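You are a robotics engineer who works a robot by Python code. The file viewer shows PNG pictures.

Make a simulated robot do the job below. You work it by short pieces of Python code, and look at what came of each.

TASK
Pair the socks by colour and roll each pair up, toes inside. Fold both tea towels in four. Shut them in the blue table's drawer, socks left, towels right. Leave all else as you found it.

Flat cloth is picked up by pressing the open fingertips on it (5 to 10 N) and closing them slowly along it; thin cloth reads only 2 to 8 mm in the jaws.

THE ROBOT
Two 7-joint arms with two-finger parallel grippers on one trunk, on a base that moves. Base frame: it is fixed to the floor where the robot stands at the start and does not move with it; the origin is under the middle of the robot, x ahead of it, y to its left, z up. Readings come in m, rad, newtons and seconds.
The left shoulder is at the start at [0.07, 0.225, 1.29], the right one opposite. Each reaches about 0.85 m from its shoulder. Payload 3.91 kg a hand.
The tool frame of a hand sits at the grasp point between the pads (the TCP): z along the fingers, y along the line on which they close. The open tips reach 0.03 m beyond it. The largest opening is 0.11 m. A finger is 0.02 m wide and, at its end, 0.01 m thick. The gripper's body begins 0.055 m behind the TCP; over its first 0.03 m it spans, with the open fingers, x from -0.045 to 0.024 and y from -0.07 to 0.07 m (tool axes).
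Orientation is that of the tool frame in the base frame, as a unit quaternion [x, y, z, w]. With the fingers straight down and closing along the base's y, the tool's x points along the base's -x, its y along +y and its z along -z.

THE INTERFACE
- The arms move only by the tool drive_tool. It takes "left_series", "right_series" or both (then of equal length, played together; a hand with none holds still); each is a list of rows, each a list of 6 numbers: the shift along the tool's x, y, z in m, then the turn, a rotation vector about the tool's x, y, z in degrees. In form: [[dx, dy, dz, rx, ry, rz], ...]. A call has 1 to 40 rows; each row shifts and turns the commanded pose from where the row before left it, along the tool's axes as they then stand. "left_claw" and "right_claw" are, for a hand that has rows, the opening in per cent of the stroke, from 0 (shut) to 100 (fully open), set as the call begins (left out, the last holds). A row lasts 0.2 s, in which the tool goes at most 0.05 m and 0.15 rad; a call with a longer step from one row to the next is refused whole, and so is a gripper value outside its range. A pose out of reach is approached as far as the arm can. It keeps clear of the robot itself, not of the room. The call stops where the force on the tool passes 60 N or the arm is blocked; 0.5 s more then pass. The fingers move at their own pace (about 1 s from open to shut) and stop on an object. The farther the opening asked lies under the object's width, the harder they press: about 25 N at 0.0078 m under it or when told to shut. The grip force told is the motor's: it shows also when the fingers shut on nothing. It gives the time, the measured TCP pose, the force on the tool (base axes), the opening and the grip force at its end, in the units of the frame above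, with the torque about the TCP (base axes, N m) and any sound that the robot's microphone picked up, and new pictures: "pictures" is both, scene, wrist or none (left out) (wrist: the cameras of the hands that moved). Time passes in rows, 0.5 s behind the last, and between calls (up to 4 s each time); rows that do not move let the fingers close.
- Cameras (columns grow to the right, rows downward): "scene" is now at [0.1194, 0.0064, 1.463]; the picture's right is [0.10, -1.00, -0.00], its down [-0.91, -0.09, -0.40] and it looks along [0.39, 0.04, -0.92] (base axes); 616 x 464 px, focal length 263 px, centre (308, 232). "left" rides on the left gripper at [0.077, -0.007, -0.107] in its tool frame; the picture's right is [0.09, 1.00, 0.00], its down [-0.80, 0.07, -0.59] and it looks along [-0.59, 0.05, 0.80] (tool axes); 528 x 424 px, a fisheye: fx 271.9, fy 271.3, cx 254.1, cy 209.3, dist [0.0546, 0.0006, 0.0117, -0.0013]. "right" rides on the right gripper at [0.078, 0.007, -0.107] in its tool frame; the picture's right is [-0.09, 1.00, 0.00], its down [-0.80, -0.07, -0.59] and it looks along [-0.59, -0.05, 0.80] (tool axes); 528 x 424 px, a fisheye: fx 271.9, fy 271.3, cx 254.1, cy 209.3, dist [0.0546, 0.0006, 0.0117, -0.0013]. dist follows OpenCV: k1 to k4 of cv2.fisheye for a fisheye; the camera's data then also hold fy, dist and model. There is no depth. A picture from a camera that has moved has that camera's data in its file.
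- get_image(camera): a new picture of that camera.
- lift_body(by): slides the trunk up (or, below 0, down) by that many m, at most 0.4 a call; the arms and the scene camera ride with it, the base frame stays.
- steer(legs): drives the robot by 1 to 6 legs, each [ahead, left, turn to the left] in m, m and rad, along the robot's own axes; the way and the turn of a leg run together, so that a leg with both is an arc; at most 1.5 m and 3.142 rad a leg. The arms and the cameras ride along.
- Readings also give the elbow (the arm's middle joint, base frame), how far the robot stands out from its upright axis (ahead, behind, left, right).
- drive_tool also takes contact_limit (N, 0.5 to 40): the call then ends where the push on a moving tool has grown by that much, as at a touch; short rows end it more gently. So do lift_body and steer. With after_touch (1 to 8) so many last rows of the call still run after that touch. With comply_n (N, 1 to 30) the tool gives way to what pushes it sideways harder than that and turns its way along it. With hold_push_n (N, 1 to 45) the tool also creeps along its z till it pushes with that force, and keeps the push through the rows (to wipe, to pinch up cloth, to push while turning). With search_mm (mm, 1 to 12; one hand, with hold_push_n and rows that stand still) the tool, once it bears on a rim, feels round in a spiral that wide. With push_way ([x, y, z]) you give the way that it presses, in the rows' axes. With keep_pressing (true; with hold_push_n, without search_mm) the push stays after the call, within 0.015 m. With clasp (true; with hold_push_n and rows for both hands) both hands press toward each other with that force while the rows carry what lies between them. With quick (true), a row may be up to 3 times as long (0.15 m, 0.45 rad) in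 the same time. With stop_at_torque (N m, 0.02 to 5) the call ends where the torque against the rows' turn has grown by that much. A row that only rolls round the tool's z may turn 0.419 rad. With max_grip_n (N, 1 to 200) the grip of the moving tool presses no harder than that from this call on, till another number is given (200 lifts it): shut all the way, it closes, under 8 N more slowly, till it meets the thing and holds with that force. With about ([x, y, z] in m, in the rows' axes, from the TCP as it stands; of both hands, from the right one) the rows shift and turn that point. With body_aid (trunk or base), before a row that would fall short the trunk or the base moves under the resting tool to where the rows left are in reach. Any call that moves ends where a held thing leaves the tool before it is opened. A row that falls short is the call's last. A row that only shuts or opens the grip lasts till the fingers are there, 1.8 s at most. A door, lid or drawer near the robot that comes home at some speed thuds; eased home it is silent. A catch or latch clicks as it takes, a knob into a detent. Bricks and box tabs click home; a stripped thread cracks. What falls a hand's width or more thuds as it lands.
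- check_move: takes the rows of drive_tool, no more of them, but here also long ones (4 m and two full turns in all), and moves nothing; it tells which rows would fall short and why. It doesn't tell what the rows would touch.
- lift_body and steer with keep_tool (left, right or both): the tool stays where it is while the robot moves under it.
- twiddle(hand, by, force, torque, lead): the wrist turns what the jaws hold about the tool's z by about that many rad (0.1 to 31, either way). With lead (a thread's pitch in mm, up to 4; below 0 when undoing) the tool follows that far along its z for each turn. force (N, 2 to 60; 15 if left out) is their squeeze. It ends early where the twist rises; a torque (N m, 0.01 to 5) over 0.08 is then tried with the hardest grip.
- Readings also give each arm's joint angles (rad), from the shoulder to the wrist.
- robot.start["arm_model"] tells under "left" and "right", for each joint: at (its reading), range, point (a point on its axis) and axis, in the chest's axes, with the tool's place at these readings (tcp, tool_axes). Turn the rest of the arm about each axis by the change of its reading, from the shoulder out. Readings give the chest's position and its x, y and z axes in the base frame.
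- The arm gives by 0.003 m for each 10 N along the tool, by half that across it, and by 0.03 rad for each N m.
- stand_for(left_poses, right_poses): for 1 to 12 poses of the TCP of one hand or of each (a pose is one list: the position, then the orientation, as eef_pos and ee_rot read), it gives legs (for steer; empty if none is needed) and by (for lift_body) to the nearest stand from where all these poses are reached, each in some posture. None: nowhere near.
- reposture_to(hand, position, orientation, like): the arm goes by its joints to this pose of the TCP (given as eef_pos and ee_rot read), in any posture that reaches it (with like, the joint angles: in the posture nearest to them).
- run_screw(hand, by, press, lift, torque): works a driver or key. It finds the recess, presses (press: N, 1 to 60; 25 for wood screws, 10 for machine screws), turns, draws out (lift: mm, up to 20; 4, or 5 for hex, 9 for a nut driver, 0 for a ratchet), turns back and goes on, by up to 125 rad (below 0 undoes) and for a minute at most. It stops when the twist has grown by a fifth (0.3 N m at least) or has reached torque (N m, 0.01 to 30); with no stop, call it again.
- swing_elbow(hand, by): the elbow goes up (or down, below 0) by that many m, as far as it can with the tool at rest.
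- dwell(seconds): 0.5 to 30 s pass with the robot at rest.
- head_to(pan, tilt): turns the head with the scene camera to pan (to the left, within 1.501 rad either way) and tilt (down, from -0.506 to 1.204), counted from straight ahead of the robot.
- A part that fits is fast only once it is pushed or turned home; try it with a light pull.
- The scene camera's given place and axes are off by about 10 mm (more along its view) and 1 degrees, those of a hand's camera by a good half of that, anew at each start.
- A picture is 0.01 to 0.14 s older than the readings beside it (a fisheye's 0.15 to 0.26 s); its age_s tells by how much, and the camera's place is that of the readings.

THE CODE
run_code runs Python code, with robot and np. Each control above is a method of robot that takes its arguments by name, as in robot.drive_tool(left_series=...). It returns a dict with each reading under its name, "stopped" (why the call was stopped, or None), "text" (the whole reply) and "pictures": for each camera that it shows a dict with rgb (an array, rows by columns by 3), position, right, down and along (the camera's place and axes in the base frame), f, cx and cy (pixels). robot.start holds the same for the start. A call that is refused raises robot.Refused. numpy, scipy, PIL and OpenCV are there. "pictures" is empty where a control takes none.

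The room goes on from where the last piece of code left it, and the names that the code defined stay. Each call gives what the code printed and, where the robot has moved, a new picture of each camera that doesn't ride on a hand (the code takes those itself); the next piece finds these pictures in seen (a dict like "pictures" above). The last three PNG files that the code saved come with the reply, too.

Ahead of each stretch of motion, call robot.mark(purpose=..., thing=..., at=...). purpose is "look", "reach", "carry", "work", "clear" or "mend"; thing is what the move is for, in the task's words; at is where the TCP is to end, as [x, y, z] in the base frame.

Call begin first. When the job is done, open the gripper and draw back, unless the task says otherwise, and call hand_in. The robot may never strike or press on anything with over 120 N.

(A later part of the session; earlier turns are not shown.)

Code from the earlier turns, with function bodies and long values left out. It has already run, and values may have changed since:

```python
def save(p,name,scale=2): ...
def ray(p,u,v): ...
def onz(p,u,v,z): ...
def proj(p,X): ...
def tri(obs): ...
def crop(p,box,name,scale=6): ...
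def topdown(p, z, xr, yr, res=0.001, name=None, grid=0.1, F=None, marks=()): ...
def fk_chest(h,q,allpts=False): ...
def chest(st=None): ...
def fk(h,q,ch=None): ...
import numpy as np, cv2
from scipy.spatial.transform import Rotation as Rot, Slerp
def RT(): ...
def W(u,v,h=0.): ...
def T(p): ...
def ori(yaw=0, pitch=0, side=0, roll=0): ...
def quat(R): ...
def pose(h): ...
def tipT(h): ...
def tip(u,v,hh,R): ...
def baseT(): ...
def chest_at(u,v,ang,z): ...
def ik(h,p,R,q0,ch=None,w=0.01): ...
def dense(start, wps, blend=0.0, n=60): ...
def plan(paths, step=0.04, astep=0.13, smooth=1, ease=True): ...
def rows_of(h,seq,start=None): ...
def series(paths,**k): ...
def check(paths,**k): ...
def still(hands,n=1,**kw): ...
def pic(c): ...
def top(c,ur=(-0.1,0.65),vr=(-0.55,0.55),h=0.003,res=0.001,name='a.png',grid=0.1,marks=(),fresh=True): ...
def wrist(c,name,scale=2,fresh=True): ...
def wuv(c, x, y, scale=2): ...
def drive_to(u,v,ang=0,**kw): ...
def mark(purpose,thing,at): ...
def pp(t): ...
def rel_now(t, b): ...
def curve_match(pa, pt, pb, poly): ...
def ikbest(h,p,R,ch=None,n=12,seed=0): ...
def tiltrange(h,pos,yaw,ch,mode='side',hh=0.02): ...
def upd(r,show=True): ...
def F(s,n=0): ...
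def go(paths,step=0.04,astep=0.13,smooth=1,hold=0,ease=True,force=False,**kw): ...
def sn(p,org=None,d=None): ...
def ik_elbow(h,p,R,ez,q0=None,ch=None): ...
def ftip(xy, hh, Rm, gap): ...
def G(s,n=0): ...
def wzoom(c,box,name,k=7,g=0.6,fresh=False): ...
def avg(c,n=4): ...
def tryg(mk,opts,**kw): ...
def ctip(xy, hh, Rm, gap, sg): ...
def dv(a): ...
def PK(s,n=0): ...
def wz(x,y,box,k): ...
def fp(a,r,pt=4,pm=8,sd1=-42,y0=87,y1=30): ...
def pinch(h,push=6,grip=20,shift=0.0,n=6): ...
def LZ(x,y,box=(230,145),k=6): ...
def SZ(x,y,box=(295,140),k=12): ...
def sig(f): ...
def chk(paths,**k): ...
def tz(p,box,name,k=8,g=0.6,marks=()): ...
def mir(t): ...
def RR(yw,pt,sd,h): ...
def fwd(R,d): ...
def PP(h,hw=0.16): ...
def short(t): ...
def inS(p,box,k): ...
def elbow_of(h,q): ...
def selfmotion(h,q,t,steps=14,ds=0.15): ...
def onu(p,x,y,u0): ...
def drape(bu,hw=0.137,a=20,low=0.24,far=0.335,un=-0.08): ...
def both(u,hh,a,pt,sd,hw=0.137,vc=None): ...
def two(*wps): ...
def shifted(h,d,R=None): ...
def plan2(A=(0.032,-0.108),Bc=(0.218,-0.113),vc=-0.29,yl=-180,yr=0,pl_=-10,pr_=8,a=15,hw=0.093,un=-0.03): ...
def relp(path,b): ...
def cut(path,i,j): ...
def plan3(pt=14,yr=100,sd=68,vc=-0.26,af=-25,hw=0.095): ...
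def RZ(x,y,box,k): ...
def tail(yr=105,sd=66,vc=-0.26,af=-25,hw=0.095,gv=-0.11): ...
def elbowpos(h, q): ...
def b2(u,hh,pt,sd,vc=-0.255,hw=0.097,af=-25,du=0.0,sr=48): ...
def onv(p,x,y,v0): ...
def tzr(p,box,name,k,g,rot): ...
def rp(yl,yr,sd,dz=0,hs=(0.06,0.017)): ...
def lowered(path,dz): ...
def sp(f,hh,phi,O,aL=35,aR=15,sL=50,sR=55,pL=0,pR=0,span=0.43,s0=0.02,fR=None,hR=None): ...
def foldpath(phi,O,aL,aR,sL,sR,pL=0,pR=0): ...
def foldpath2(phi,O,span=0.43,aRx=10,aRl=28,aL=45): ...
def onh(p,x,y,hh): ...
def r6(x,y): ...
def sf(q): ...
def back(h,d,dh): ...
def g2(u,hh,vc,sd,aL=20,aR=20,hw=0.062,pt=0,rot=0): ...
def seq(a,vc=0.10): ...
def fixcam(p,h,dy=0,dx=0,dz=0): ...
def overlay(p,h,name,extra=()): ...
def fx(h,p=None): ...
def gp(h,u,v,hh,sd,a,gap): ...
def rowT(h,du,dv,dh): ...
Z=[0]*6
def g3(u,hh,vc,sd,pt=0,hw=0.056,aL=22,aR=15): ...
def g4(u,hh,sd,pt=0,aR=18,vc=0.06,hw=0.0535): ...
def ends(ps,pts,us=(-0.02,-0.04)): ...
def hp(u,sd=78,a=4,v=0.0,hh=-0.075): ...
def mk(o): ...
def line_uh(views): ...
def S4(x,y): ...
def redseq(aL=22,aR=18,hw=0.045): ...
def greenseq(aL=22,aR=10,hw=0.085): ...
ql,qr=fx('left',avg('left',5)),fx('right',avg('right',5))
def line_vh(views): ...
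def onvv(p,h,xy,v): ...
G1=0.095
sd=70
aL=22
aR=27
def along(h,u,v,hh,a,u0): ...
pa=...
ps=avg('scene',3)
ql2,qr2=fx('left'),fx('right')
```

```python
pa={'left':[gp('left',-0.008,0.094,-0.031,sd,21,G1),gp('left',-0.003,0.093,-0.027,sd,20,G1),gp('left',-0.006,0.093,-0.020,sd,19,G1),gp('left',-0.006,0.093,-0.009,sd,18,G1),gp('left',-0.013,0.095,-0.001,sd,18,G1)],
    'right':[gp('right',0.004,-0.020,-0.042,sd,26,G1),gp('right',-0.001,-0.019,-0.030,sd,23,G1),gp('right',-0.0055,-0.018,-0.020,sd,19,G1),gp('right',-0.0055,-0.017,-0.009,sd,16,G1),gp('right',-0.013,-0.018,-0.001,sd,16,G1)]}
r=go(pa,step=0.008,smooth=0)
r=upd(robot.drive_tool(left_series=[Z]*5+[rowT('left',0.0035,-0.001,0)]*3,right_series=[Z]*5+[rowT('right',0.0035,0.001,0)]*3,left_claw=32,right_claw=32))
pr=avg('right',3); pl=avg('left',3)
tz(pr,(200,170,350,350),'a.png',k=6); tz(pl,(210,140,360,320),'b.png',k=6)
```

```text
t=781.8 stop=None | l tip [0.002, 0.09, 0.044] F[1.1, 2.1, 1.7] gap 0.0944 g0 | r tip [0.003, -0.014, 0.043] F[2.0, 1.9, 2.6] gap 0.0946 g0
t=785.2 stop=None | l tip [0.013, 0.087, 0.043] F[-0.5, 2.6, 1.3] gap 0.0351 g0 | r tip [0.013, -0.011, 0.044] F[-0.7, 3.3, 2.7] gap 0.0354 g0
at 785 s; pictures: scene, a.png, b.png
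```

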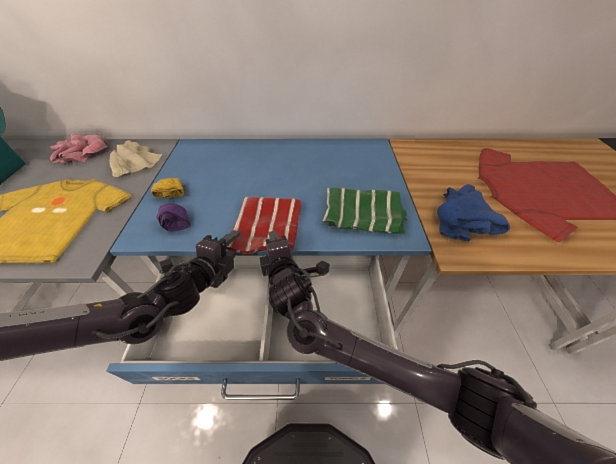

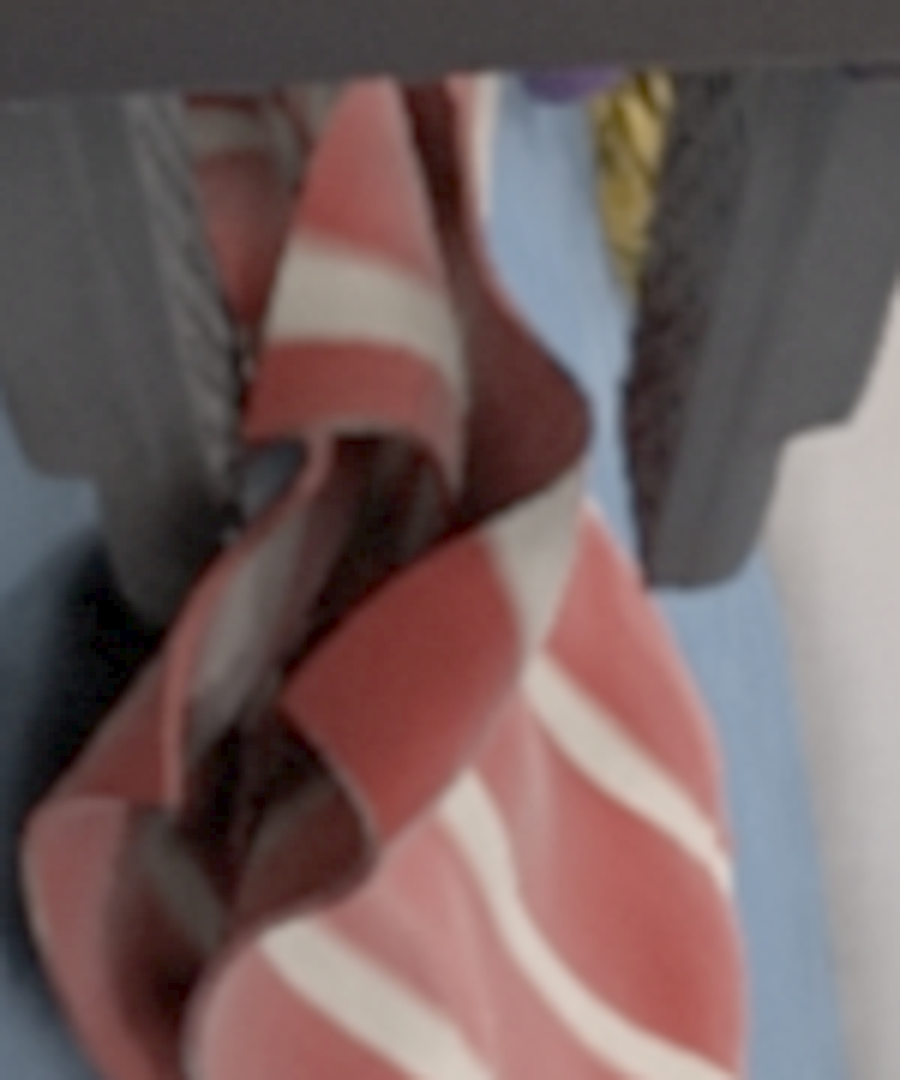

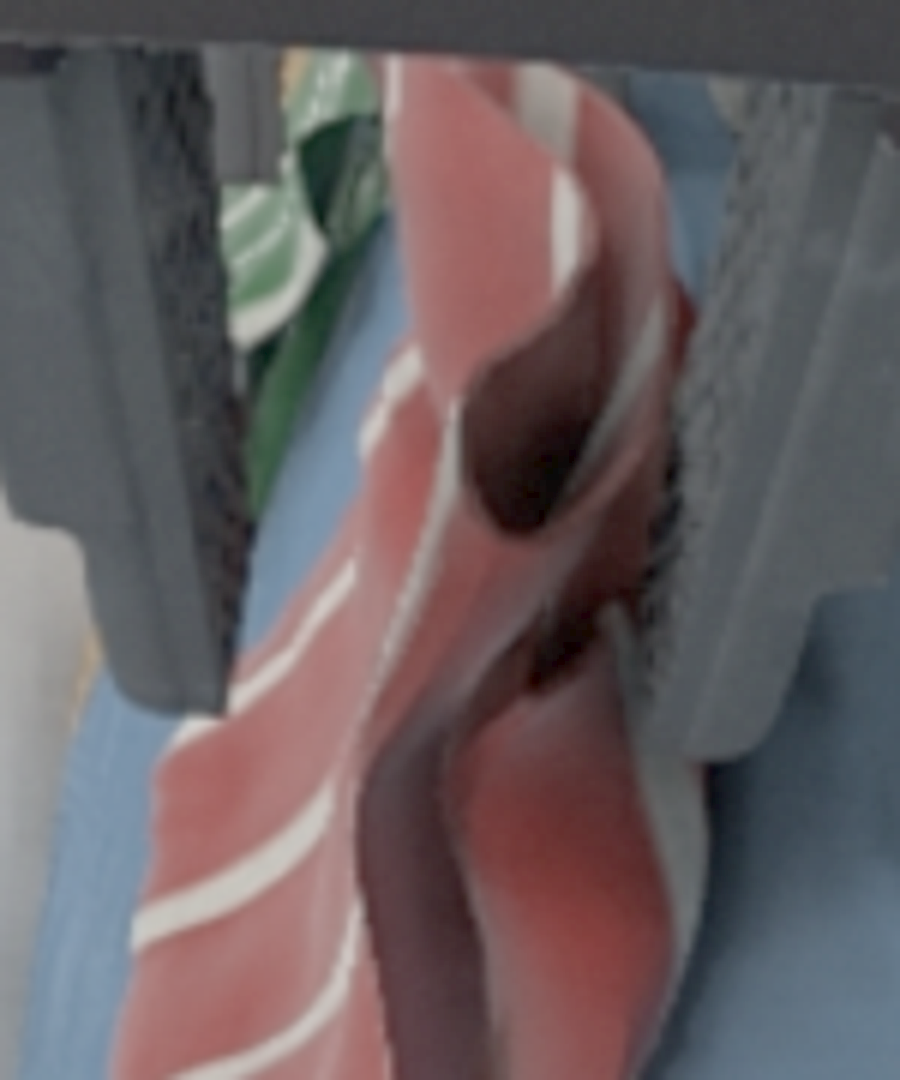

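```python
r=upd(robot.drive_tool(left_series=[Z]*6,right_series=[Z]*6,left_claw=0,right_claw=0,max_grip_n=22))
mark('carry','red tea towel',W(-0.195,-0.13,-0.08))
GR=lambda u,hh,vc,sd,pt=0,aL=18,aR=16: g2(u,hh,vc,sd,aL,aR,hw=0.049,pt=pt)
r=go(two(GR(0.0,0.13,0.038,62)),step=0.02)
wrist('left','b.png'); wrist('right','c.png')
ps=avg('scene',3); crop(ps,(130,150,400,350),'a.png',4)
```

```text
t=787.8 stop=None | l tip [0.013, 0.087, 0.043] F[-0.1, 3.3, 1.2] gap 0.0039 g25 | r tip [0.013, -0.011, 0.044] F[0.2, 4.1, 3.4] gap 0.0044 g25
    {'left_mean force': [-1.53, 2.72, 1.24], 'right_mean force': [-1.28, 3.16, 3.25]}
t=789.5 stop=None | l tip [-0.0, 0.087, 0.131] F[-0.5, 3.0, 0.8] gap 0.0039 g25 | r tip [0.0, -0.012, 0.129] F[0.8, 3.2, 2.2] gap 0.0044 g25
at 790 s; pictures: scene, b.png, c.png, a.png
```

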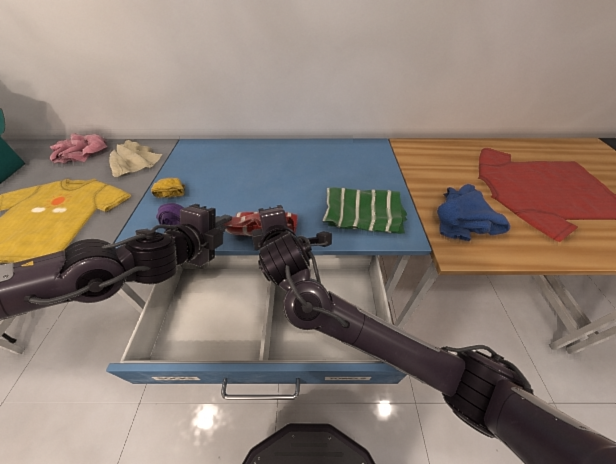

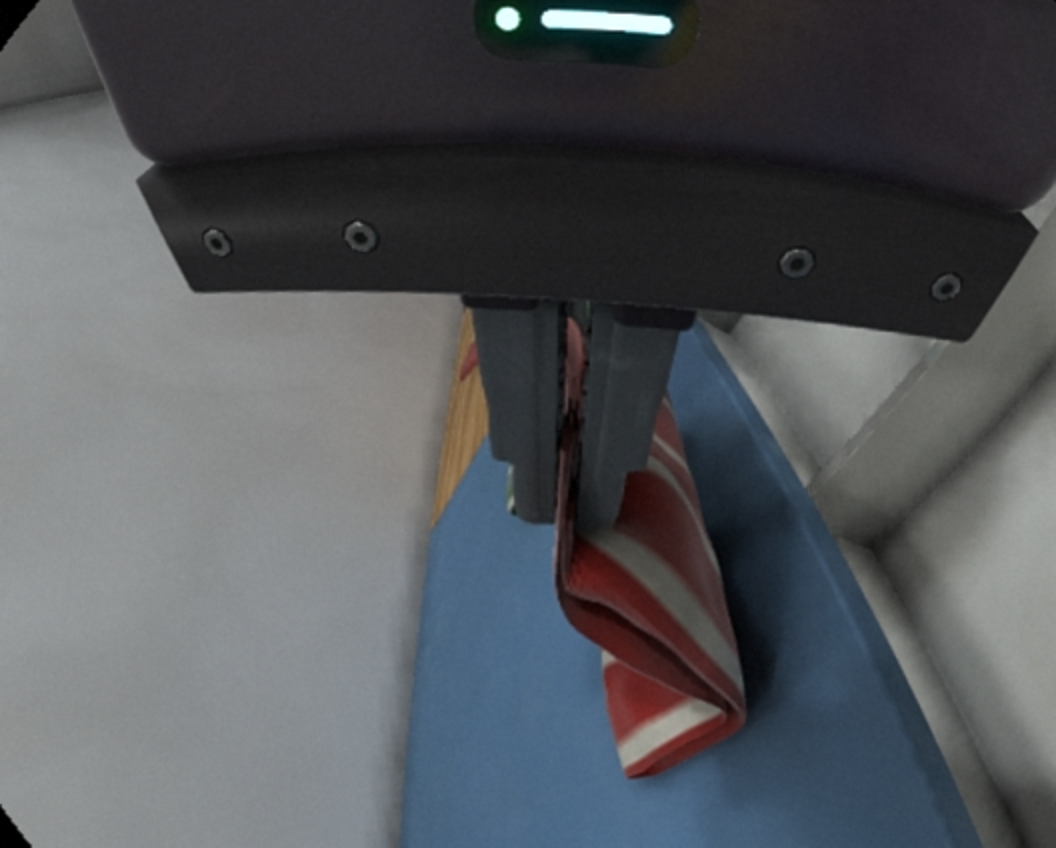

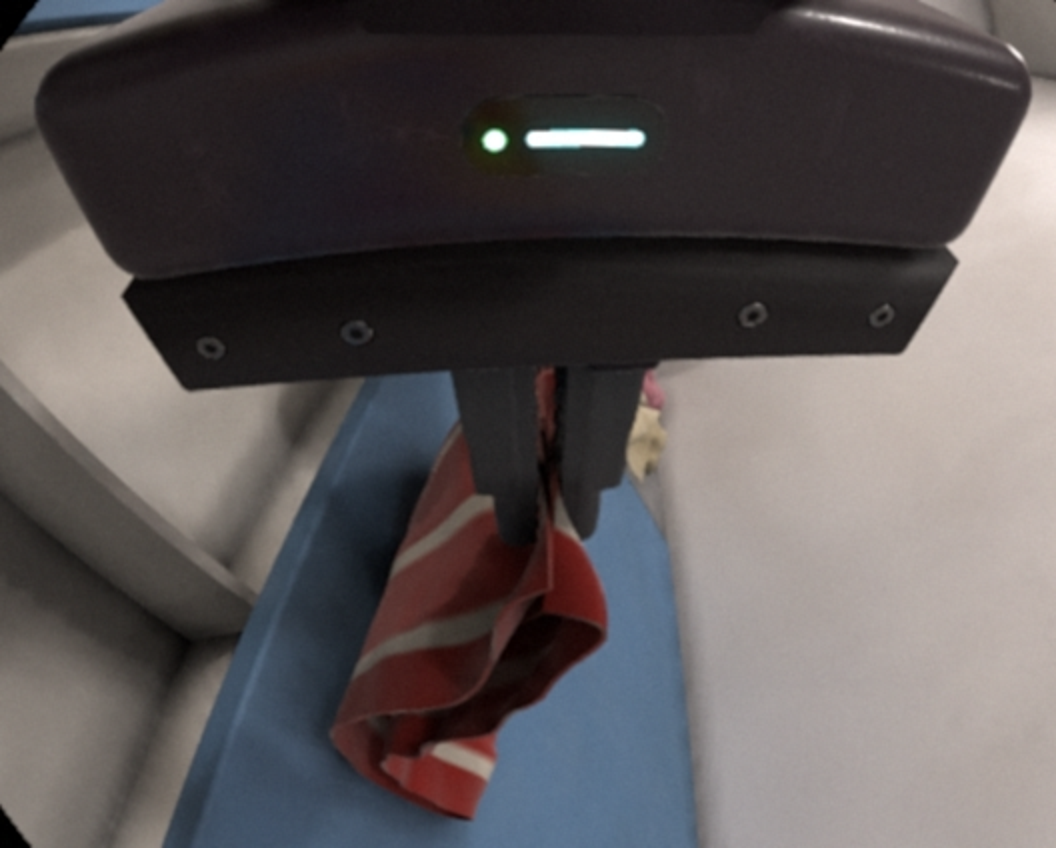

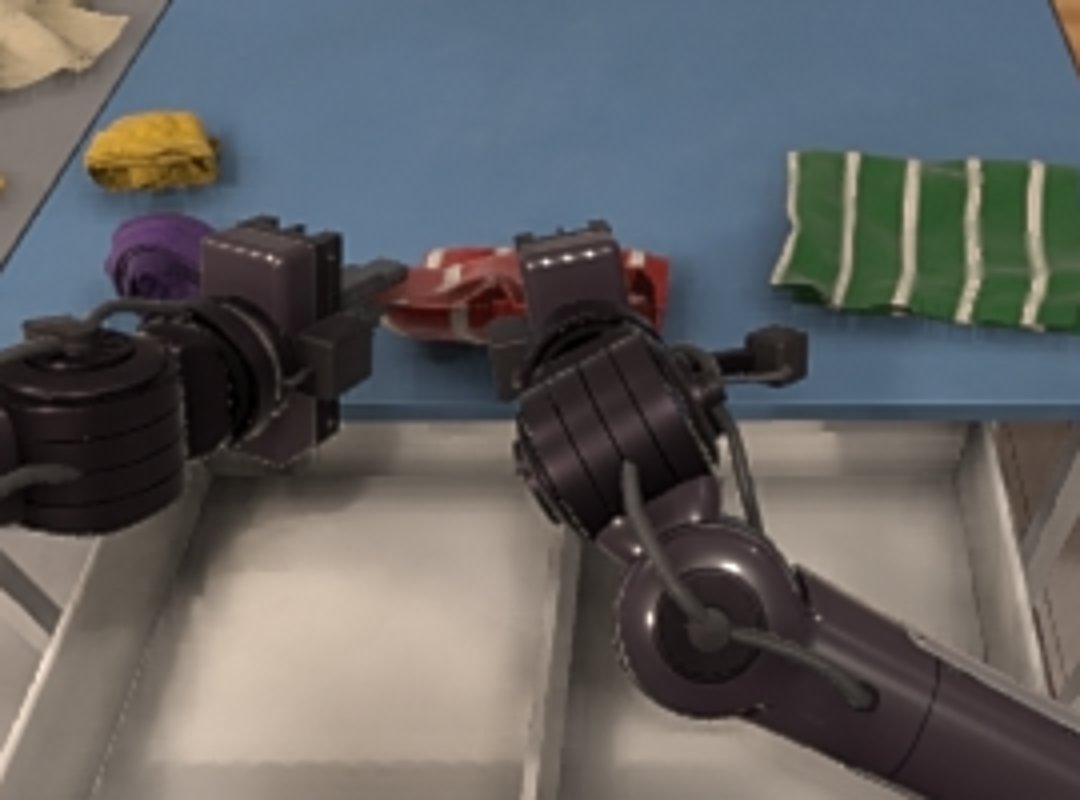

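```python
vax=np.array(W(0,1,0))-np.array(W(0,0,0))
def rv(R,deg): return Rot.from_rotvec(vax*np.radians(deg)).as_matrix()@R
RL0=ori(-108,0,70); RR0=ori(106,0,-70)
def GV(u,hh,vc,sd,hw=0.049,RL=None,RR_=None):
    return {'left':tip(u,vc+hw,hh,rv(RL0 if RL is None else RL,70-sd)),'right':tip(u,vc-hw,hh,rv(RR0 if RR_ is None else RR_,70-sd))}
print(np.round(T(GV(0,0,0,10)['left'][1][:,2]+np.array(W(0,0,0))),2))
pa=two(GV(-0.025,0.235,0.01,52),GV(-0.055,0.225,-0.08,46),GV(-0.05,0.17,-0.13,42),GV(-0.045,0.115,-0.134,40))
full=two(*[{h:pa[h][i] for h in pa} for i in range(4)],GV(-0.10,0.03,-0.134,30),GV(-0.16,-0.04,-0.134,18),GV(-0.195,-0.08,-0.134,8))
print(short(chk(full,step=0.03)))
r=go(pa,step=0.025)
wrist('left','b.png'); wrist('right','c.png')
ps=avg('scene',3); crop(ps,(200,180,470,400),'a.png',4)
```

```text
[ 0.15 -0.29 -0.94]
every row is in reach
t=795.6 stop=None | l tip [-0.045, -0.085, 0.116] F[0.1, 2.2, 1.2] gap 0.0039 g25 | r tip [-0.045, -0.183, 0.116] F[0.6, 3.7, 3.0] gap 0.0044 g25
at 796 s; pictures: scene, b.png, c.png, a.png
```

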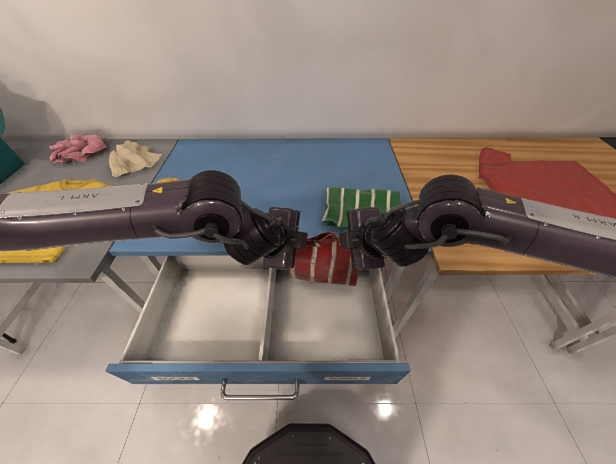

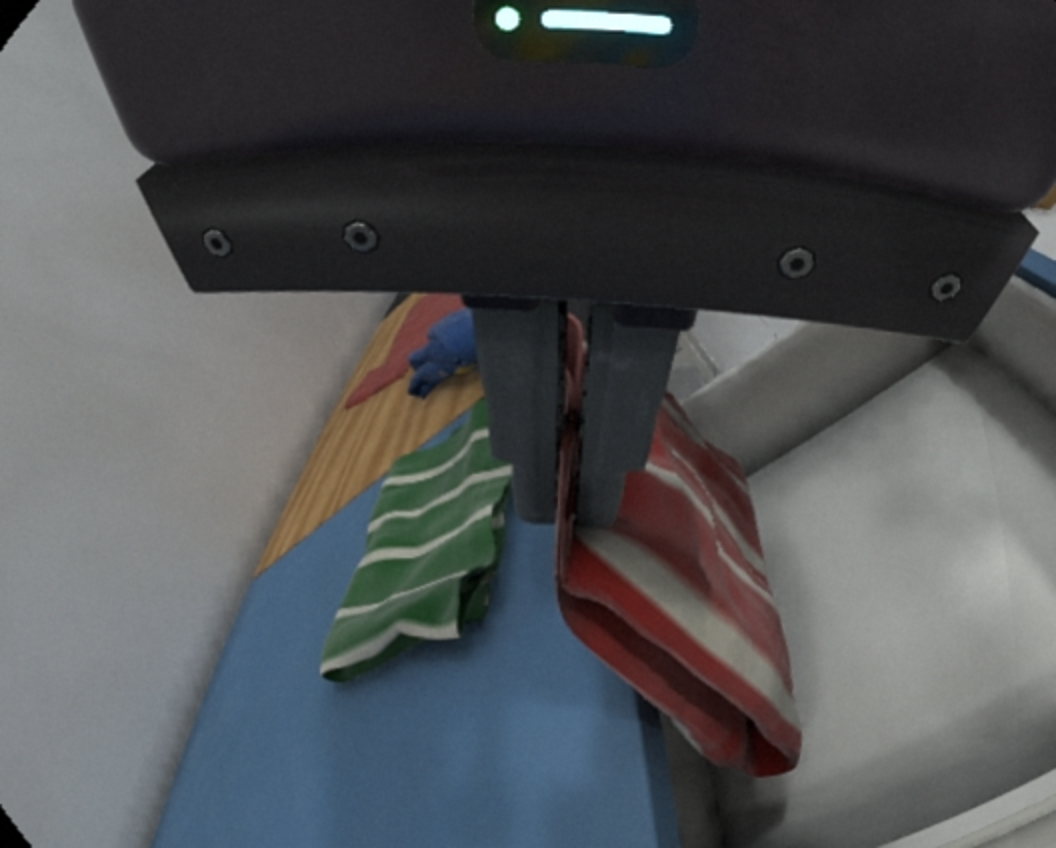

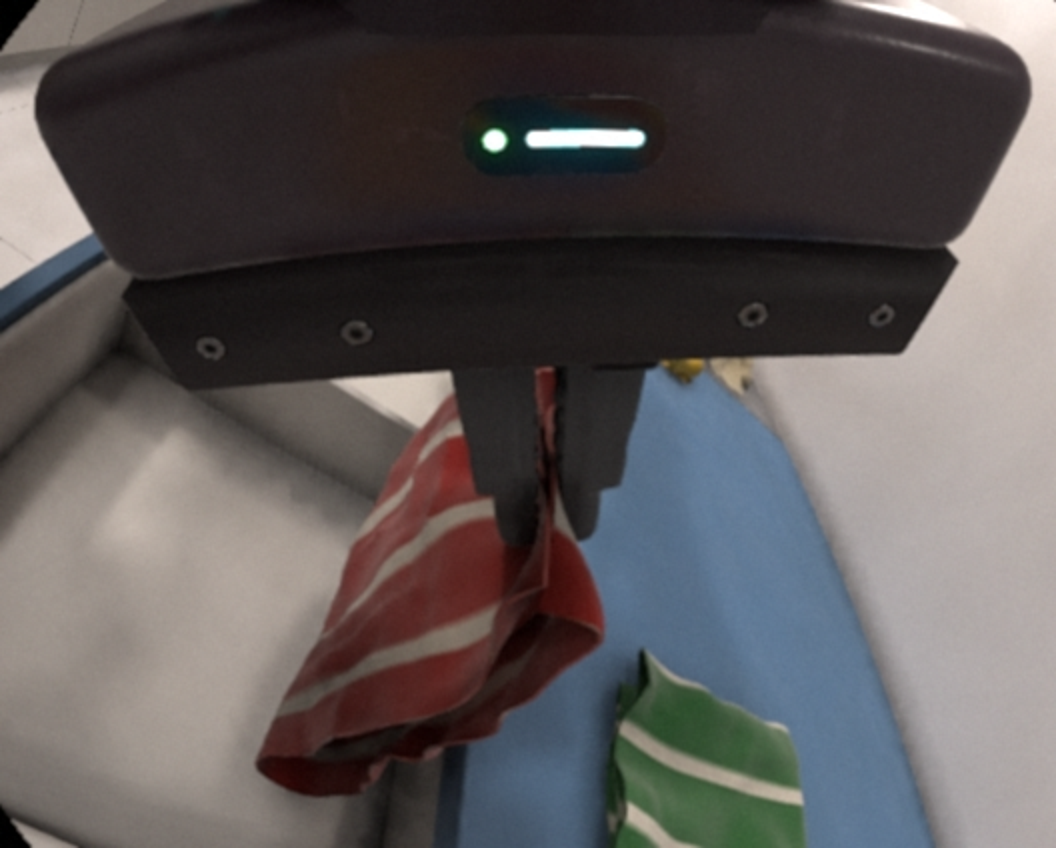

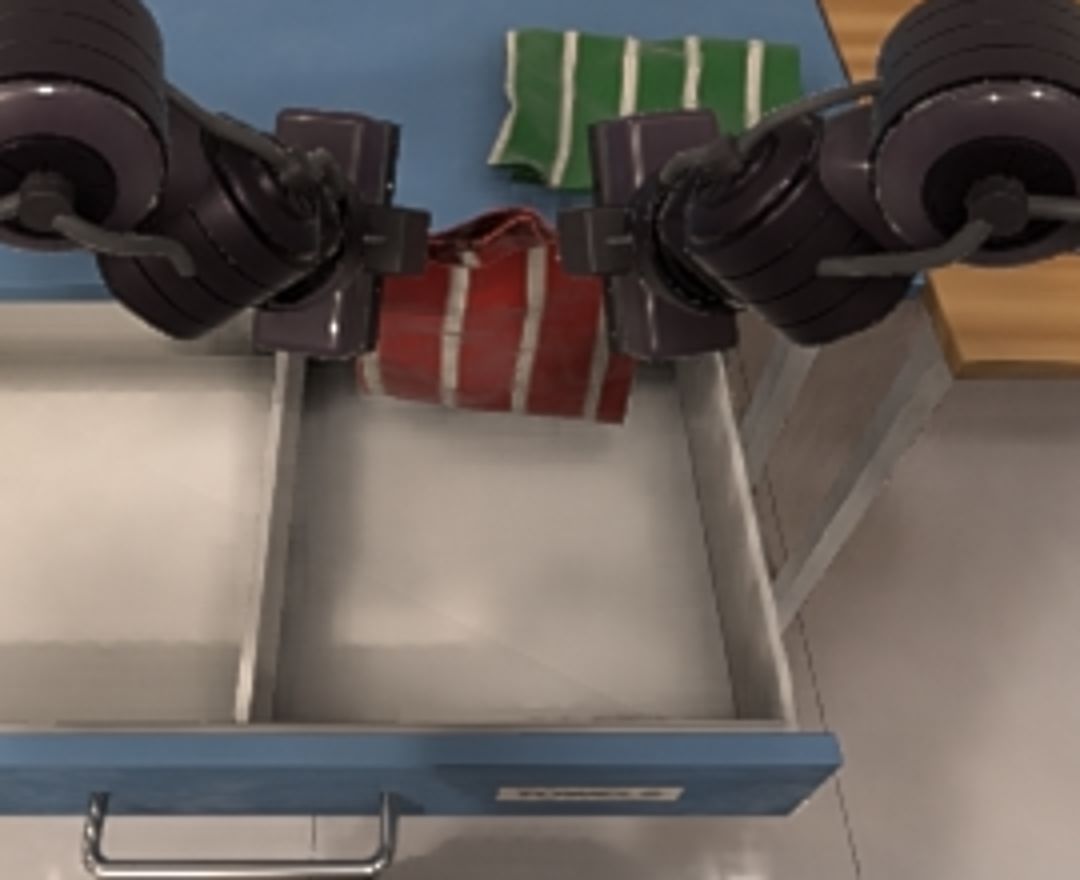

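```python
pa=two(GV(-0.047,0.088,-0.134,39),GV(-0.078,0.062,-0.134,36),GV(-0.105,0.008,-0.134,30),GV(-0.145,-0.042,-0.134,22),GV(-0.178,-0.066,-0.134,14))
r=go(pa,step=0.018)
wrist('left','b.png'); wrist('right','c.png')
ps=avg('scene',3); crop(ps,(200,180,470,400),'a.png',4)
```

```text
t=799.1 stop=None | l tip [-0.178, -0.085, -0.066] F[-0.4, 2.4, 0.0] gap 0.0039 g24 | r tip [-0.179, -0.183, -0.065] F[0.8, 2.8, 1.4] gap 0.0044 g25
at 801 s; pictures: scene, b.png, c.png, a.png
```

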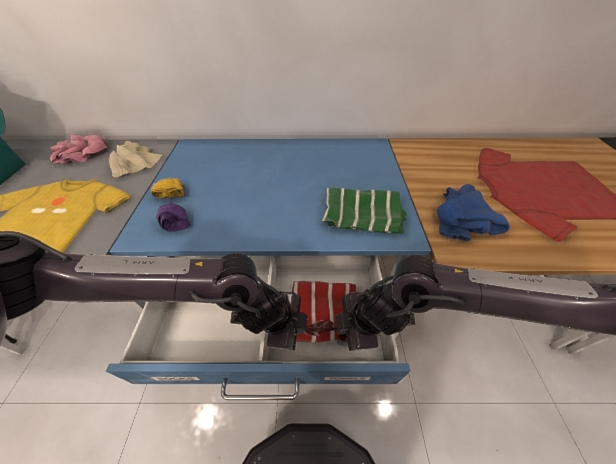

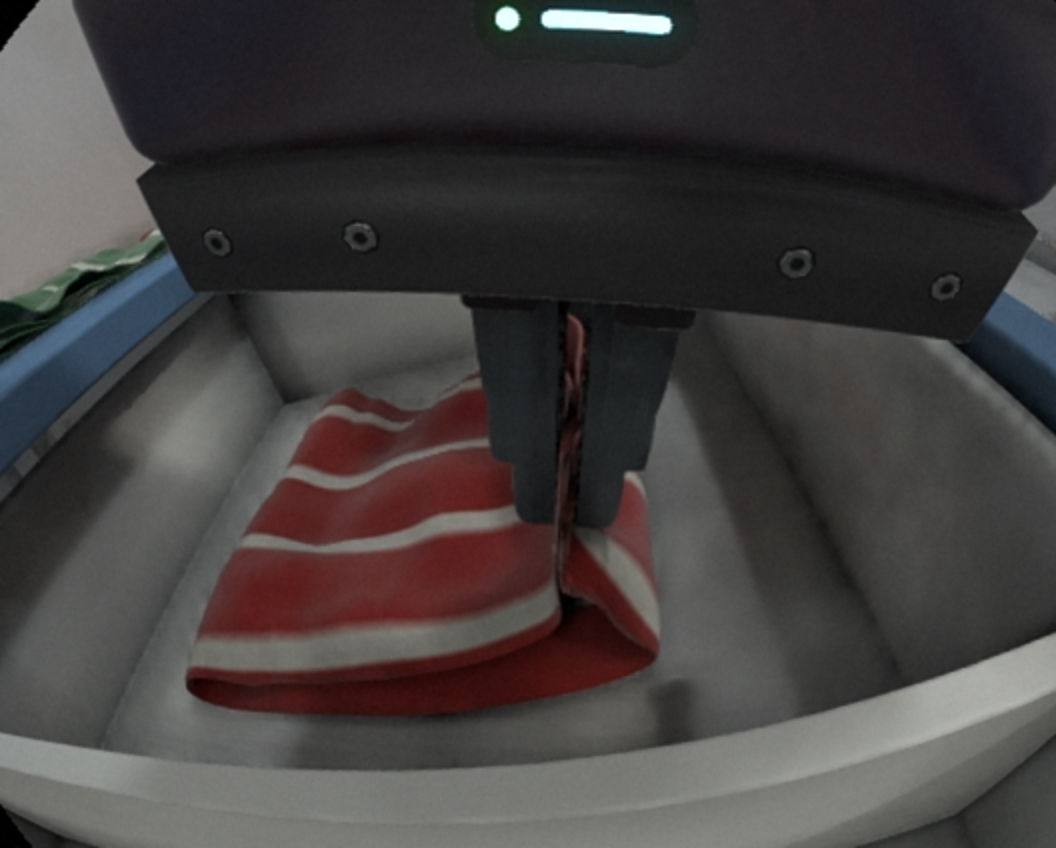

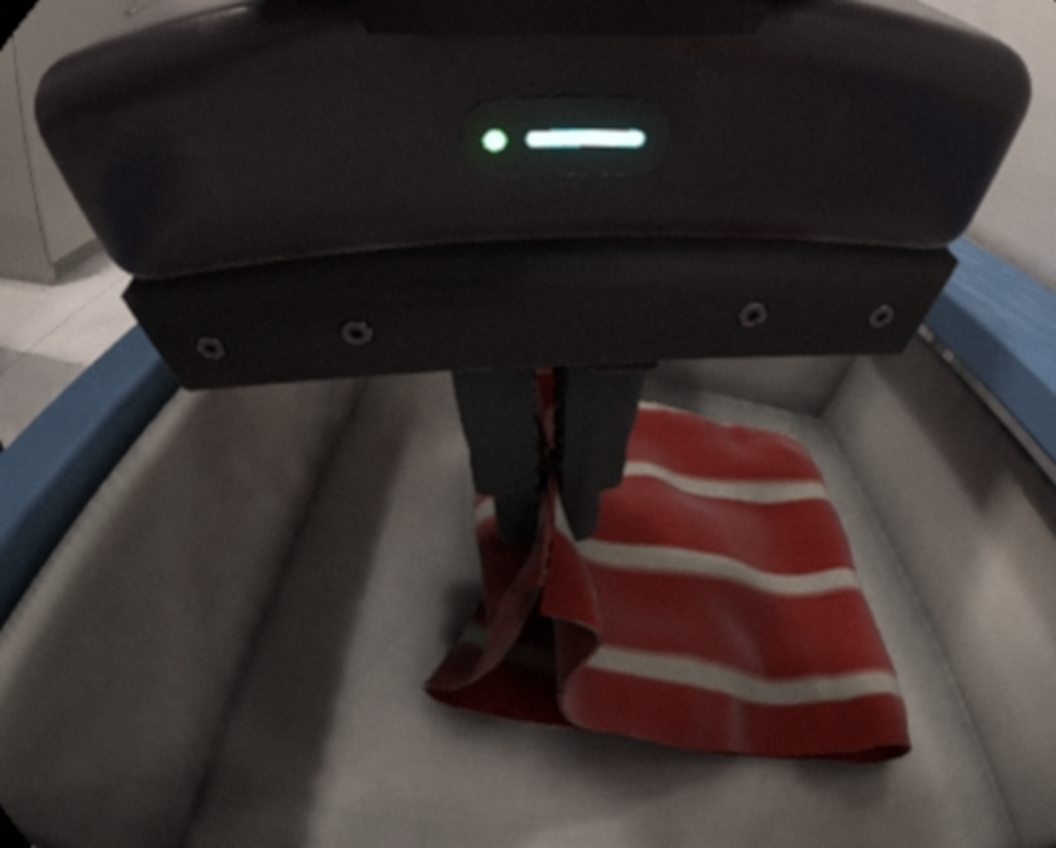

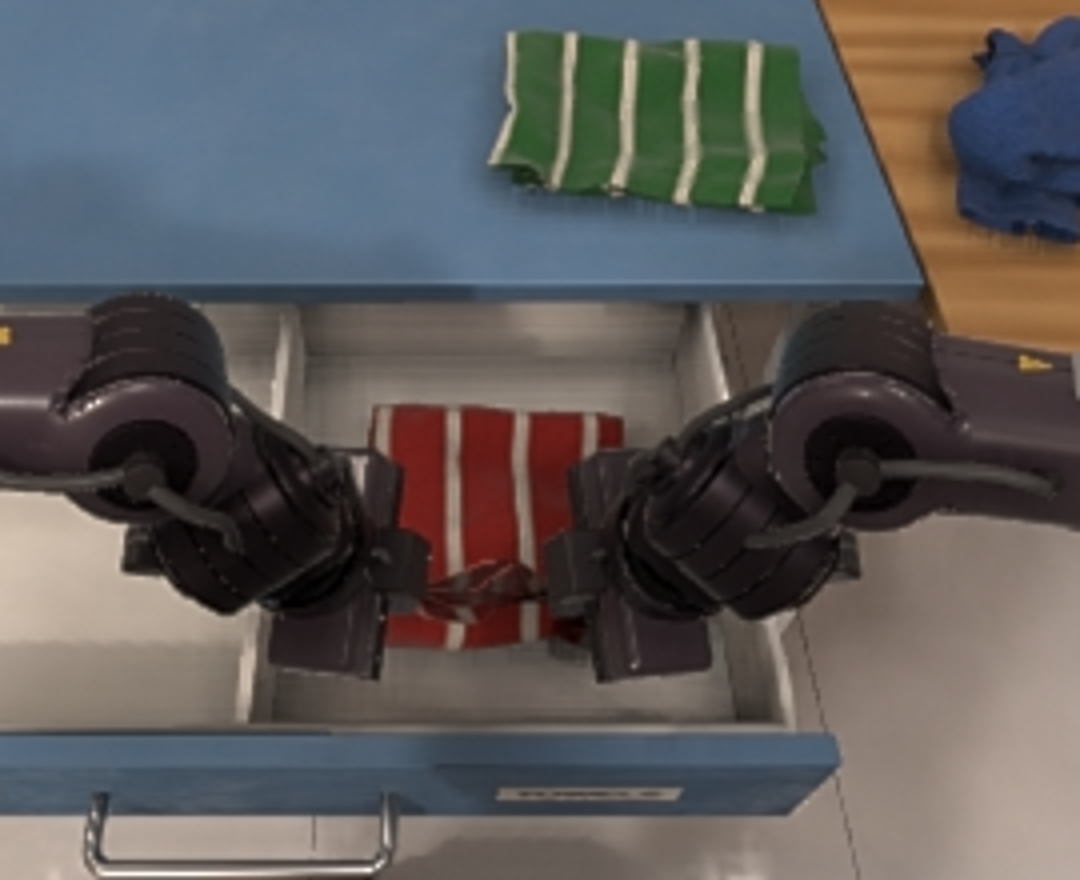

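```python
ql,qr=fx('left',avg('left',3)),fx('right',avg('right',3))
for hh in (-0.12,-0.11,-0.10):
    print(hh,'L fold',onh(ql,*wuv('left',188,688),hh),'L bulge',onh(ql,*wuv('left',657,652),hh),'R fold',onh(qr,*wuv('right',909,748),hh),'R bulge',onh(qr,*wuv('right',425,688),hh))
print('floor corners',[np.round(T(tri(o)[0]),3) for o in ([(ps,200+676/4,180+358/4),(ql,*wuv('left',284,404))],[(ps,200+305/4,180+355/4),(qr,*wuv('right',820,416))])])
for hh in (-0.12,-0.125): print(hh,'back',onh(ql,*wuv('left',150,650),hh),onh(qr,*wuv('right',950,650),hh),'front',onh(ql,*wuv('left',880,620),hh),onh(qr,*wuv('right',230,700),hh))
print('back line',line_uh([(ql,'left',(150,650)),(ps,'scene',(0,0))][:1]+[(ql2,'left',(700,493))]))
tz(ql,(80,180,350,380),'a.png',k=4,g=0.5); tz(qr,(200,190,470,400),'b.png',k=4,g=0.5)
```

```text
-0.12 L fold [-0.0011 -0.0592 -0.12  ] L bulge [-0.1948 -0.0601 -0.12  ] R fold [-0.0158 -0.2369 -0.12  ] R bulge [-0.2041 -0.2178 -0.12  ]
-0.11 L fold [-0.013  -0.0538 -0.11  ] L bulge [-0.1947 -0.0546 -0.11  ] R fold [-0.027  -0.2401 -0.11  ] R bulge [-0.2041 -0.2221 -0.11  ]
-0.1 L fold [-0.0249 -0.0483 -0.1   ] L bulge [-0.1947 -0.0491 -0.1   ] R fold [-0.0382 -0.2432 -0.1   ] R bulge [-0.204  -0.2264 -0.1   ]
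floor corners [array([ 0.036, -0.299, -0.128]), array([ 0.027, -0.006, -0.12 ])]
-0.12 back [ 0.0364 -0.0792 -0.12  ] [ 0.0379 -0.1906 -0.12  ] front [-0.2689 -0.0534 -0.12  ] [-0.2628 -0.2348 -0.12  ]
-0.125 back [ 0.0435 -0.0825 -0.125 ] [ 0.045  -0.1877 -0.125 ] front [-0.2712 -0.0559 -0.125 ] [-0.2646 -0.2331 -0.125 ]
back line (array([ 0.1183, -0.1775]), array([0., 0.]))
at 801 s; pictures: a.png, b.png
```

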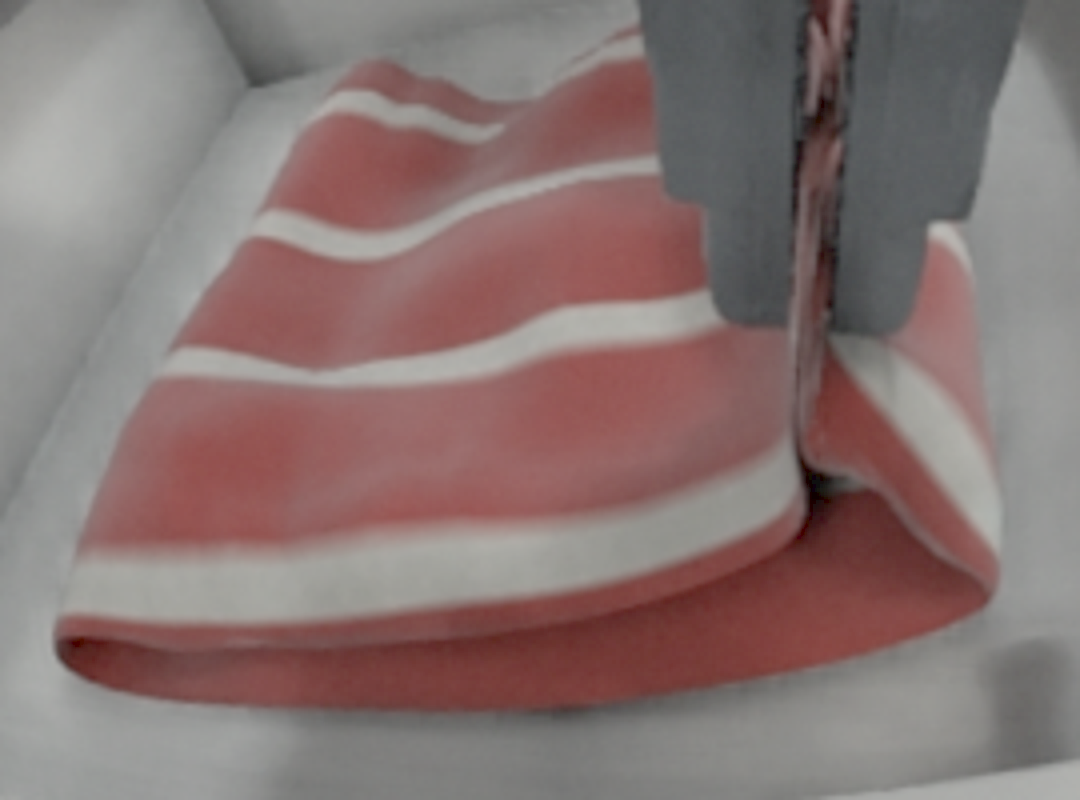

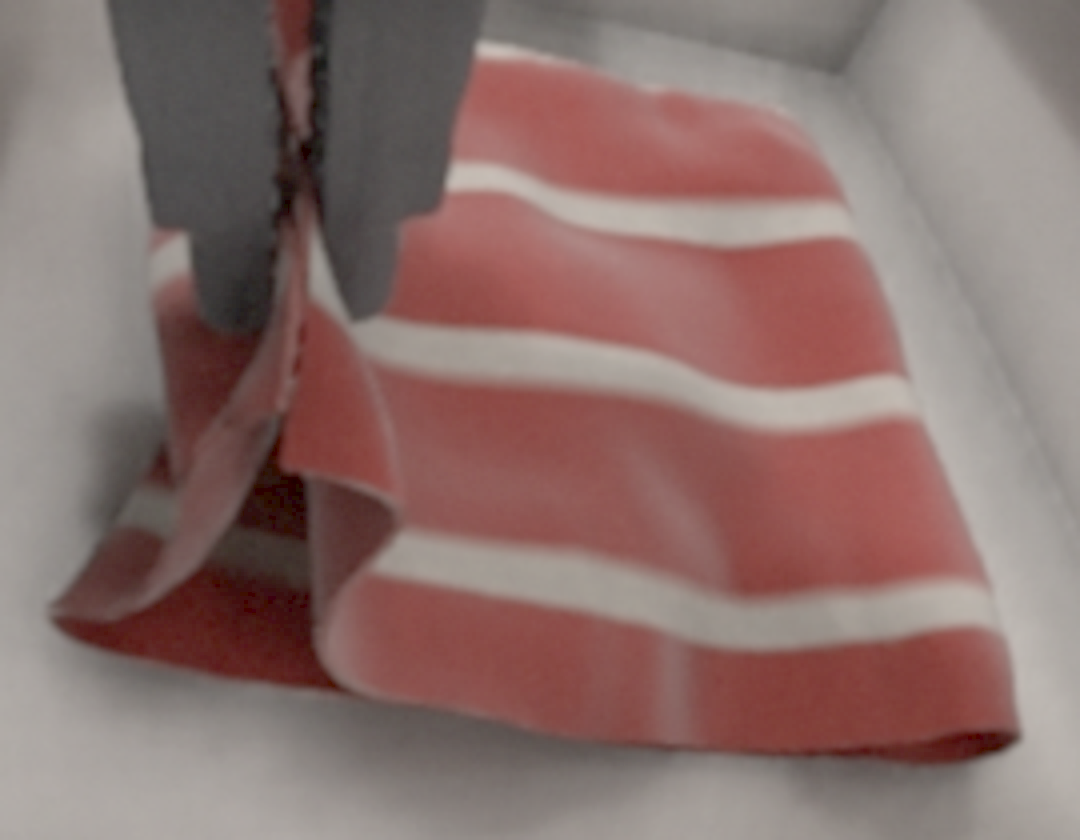

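```python
r=go(two(GV(-0.216,-0.064,-0.134,9)),step=0.012)
wrist('left','b.png'); wrist('right','c.png')
ps=avg('scene',3); crop(ps,(240,250,420,400),'a.png',6)
```

```text
t=802.8 stop=None | l tip [-0.216, -0.085, -0.064] F[-0.3, 2.0, 0.4] gap 0.0039 g25 | r tip [-0.215, -0.183, -0.064] F[0.8, 2.4, -0.1] gap 0.0044 g24
at 803 s; pictures: scene, b.png, c.png, a.png
```

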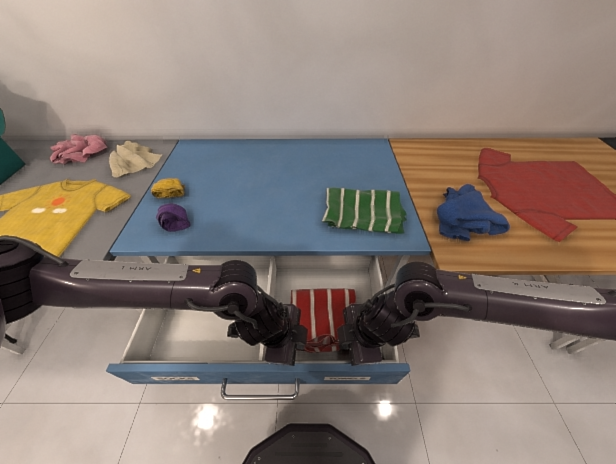

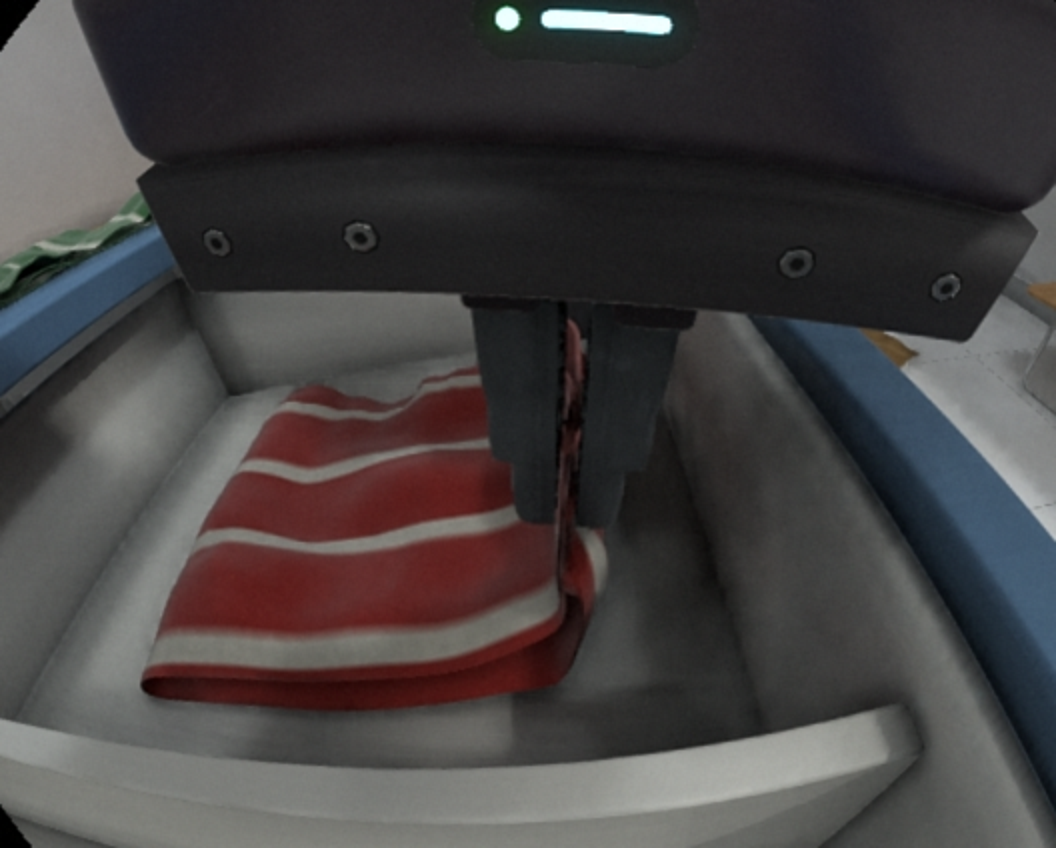

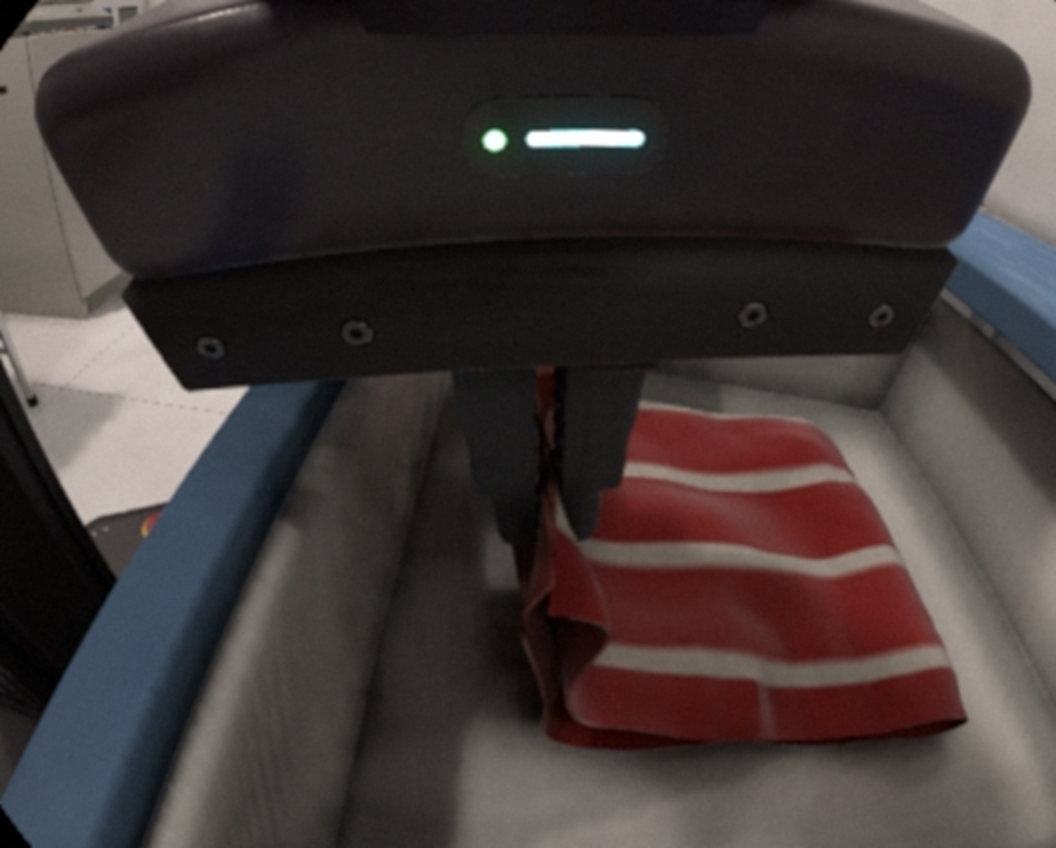

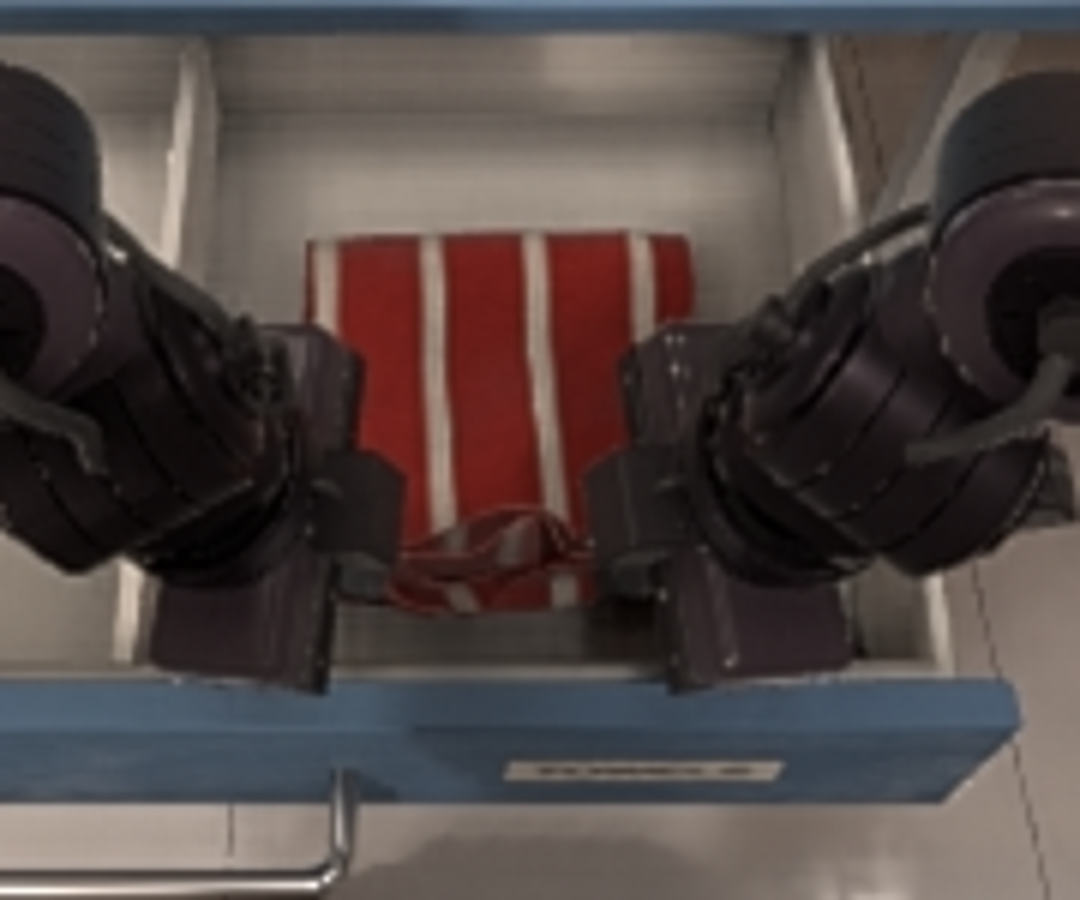

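```python
mark('clear','red tea towel',W(-0.21,-0.134,0.04))
r=upd(robot.drive_tool(left_series=[rowT('left',-0.003,0,0)]*2+[Z]*2,right_series=[rowT('right',-0.003,0,0)]*2+[Z]*2,left_claw=22,right_claw=22))
r=go(two(GV(-0.225,-0.04,-0.134,9),GV(-0.215,0.01,-0.145,16,hw=0.06)),step=0.018)
wrist('left','b.png'); wrist('right','c.png')
ps=avg('scene',3); crop(ps,(200,180,470,400),'a.png',4)
```

```text
t=804.3 stop=None | l tip [-0.222, -0.085, -0.064] F[-0.6, 1.1, 0.2] gap 0.0239 g0 | r tip [-0.221, -0.182, -0.064] F[2.1, 2.0, 3.1] gap 0.0244 g0
    {'left_mean force': [-0.69, 1.12, 0.24], 'right_mean force': [0.79, 2.57, 2.35]}
t=805.9 stop=None | l tip [-0.215, -0.085, 0.01] F[1.1, 1.8, 1.7] gap 0.0239 g0 | r tip [-0.215, -0.206, 0.01] F[-0.5, 3.9, 1.9] gap 0.0244 g0
at 806 s; pictures: scene, b.png, c.png, a.png
```

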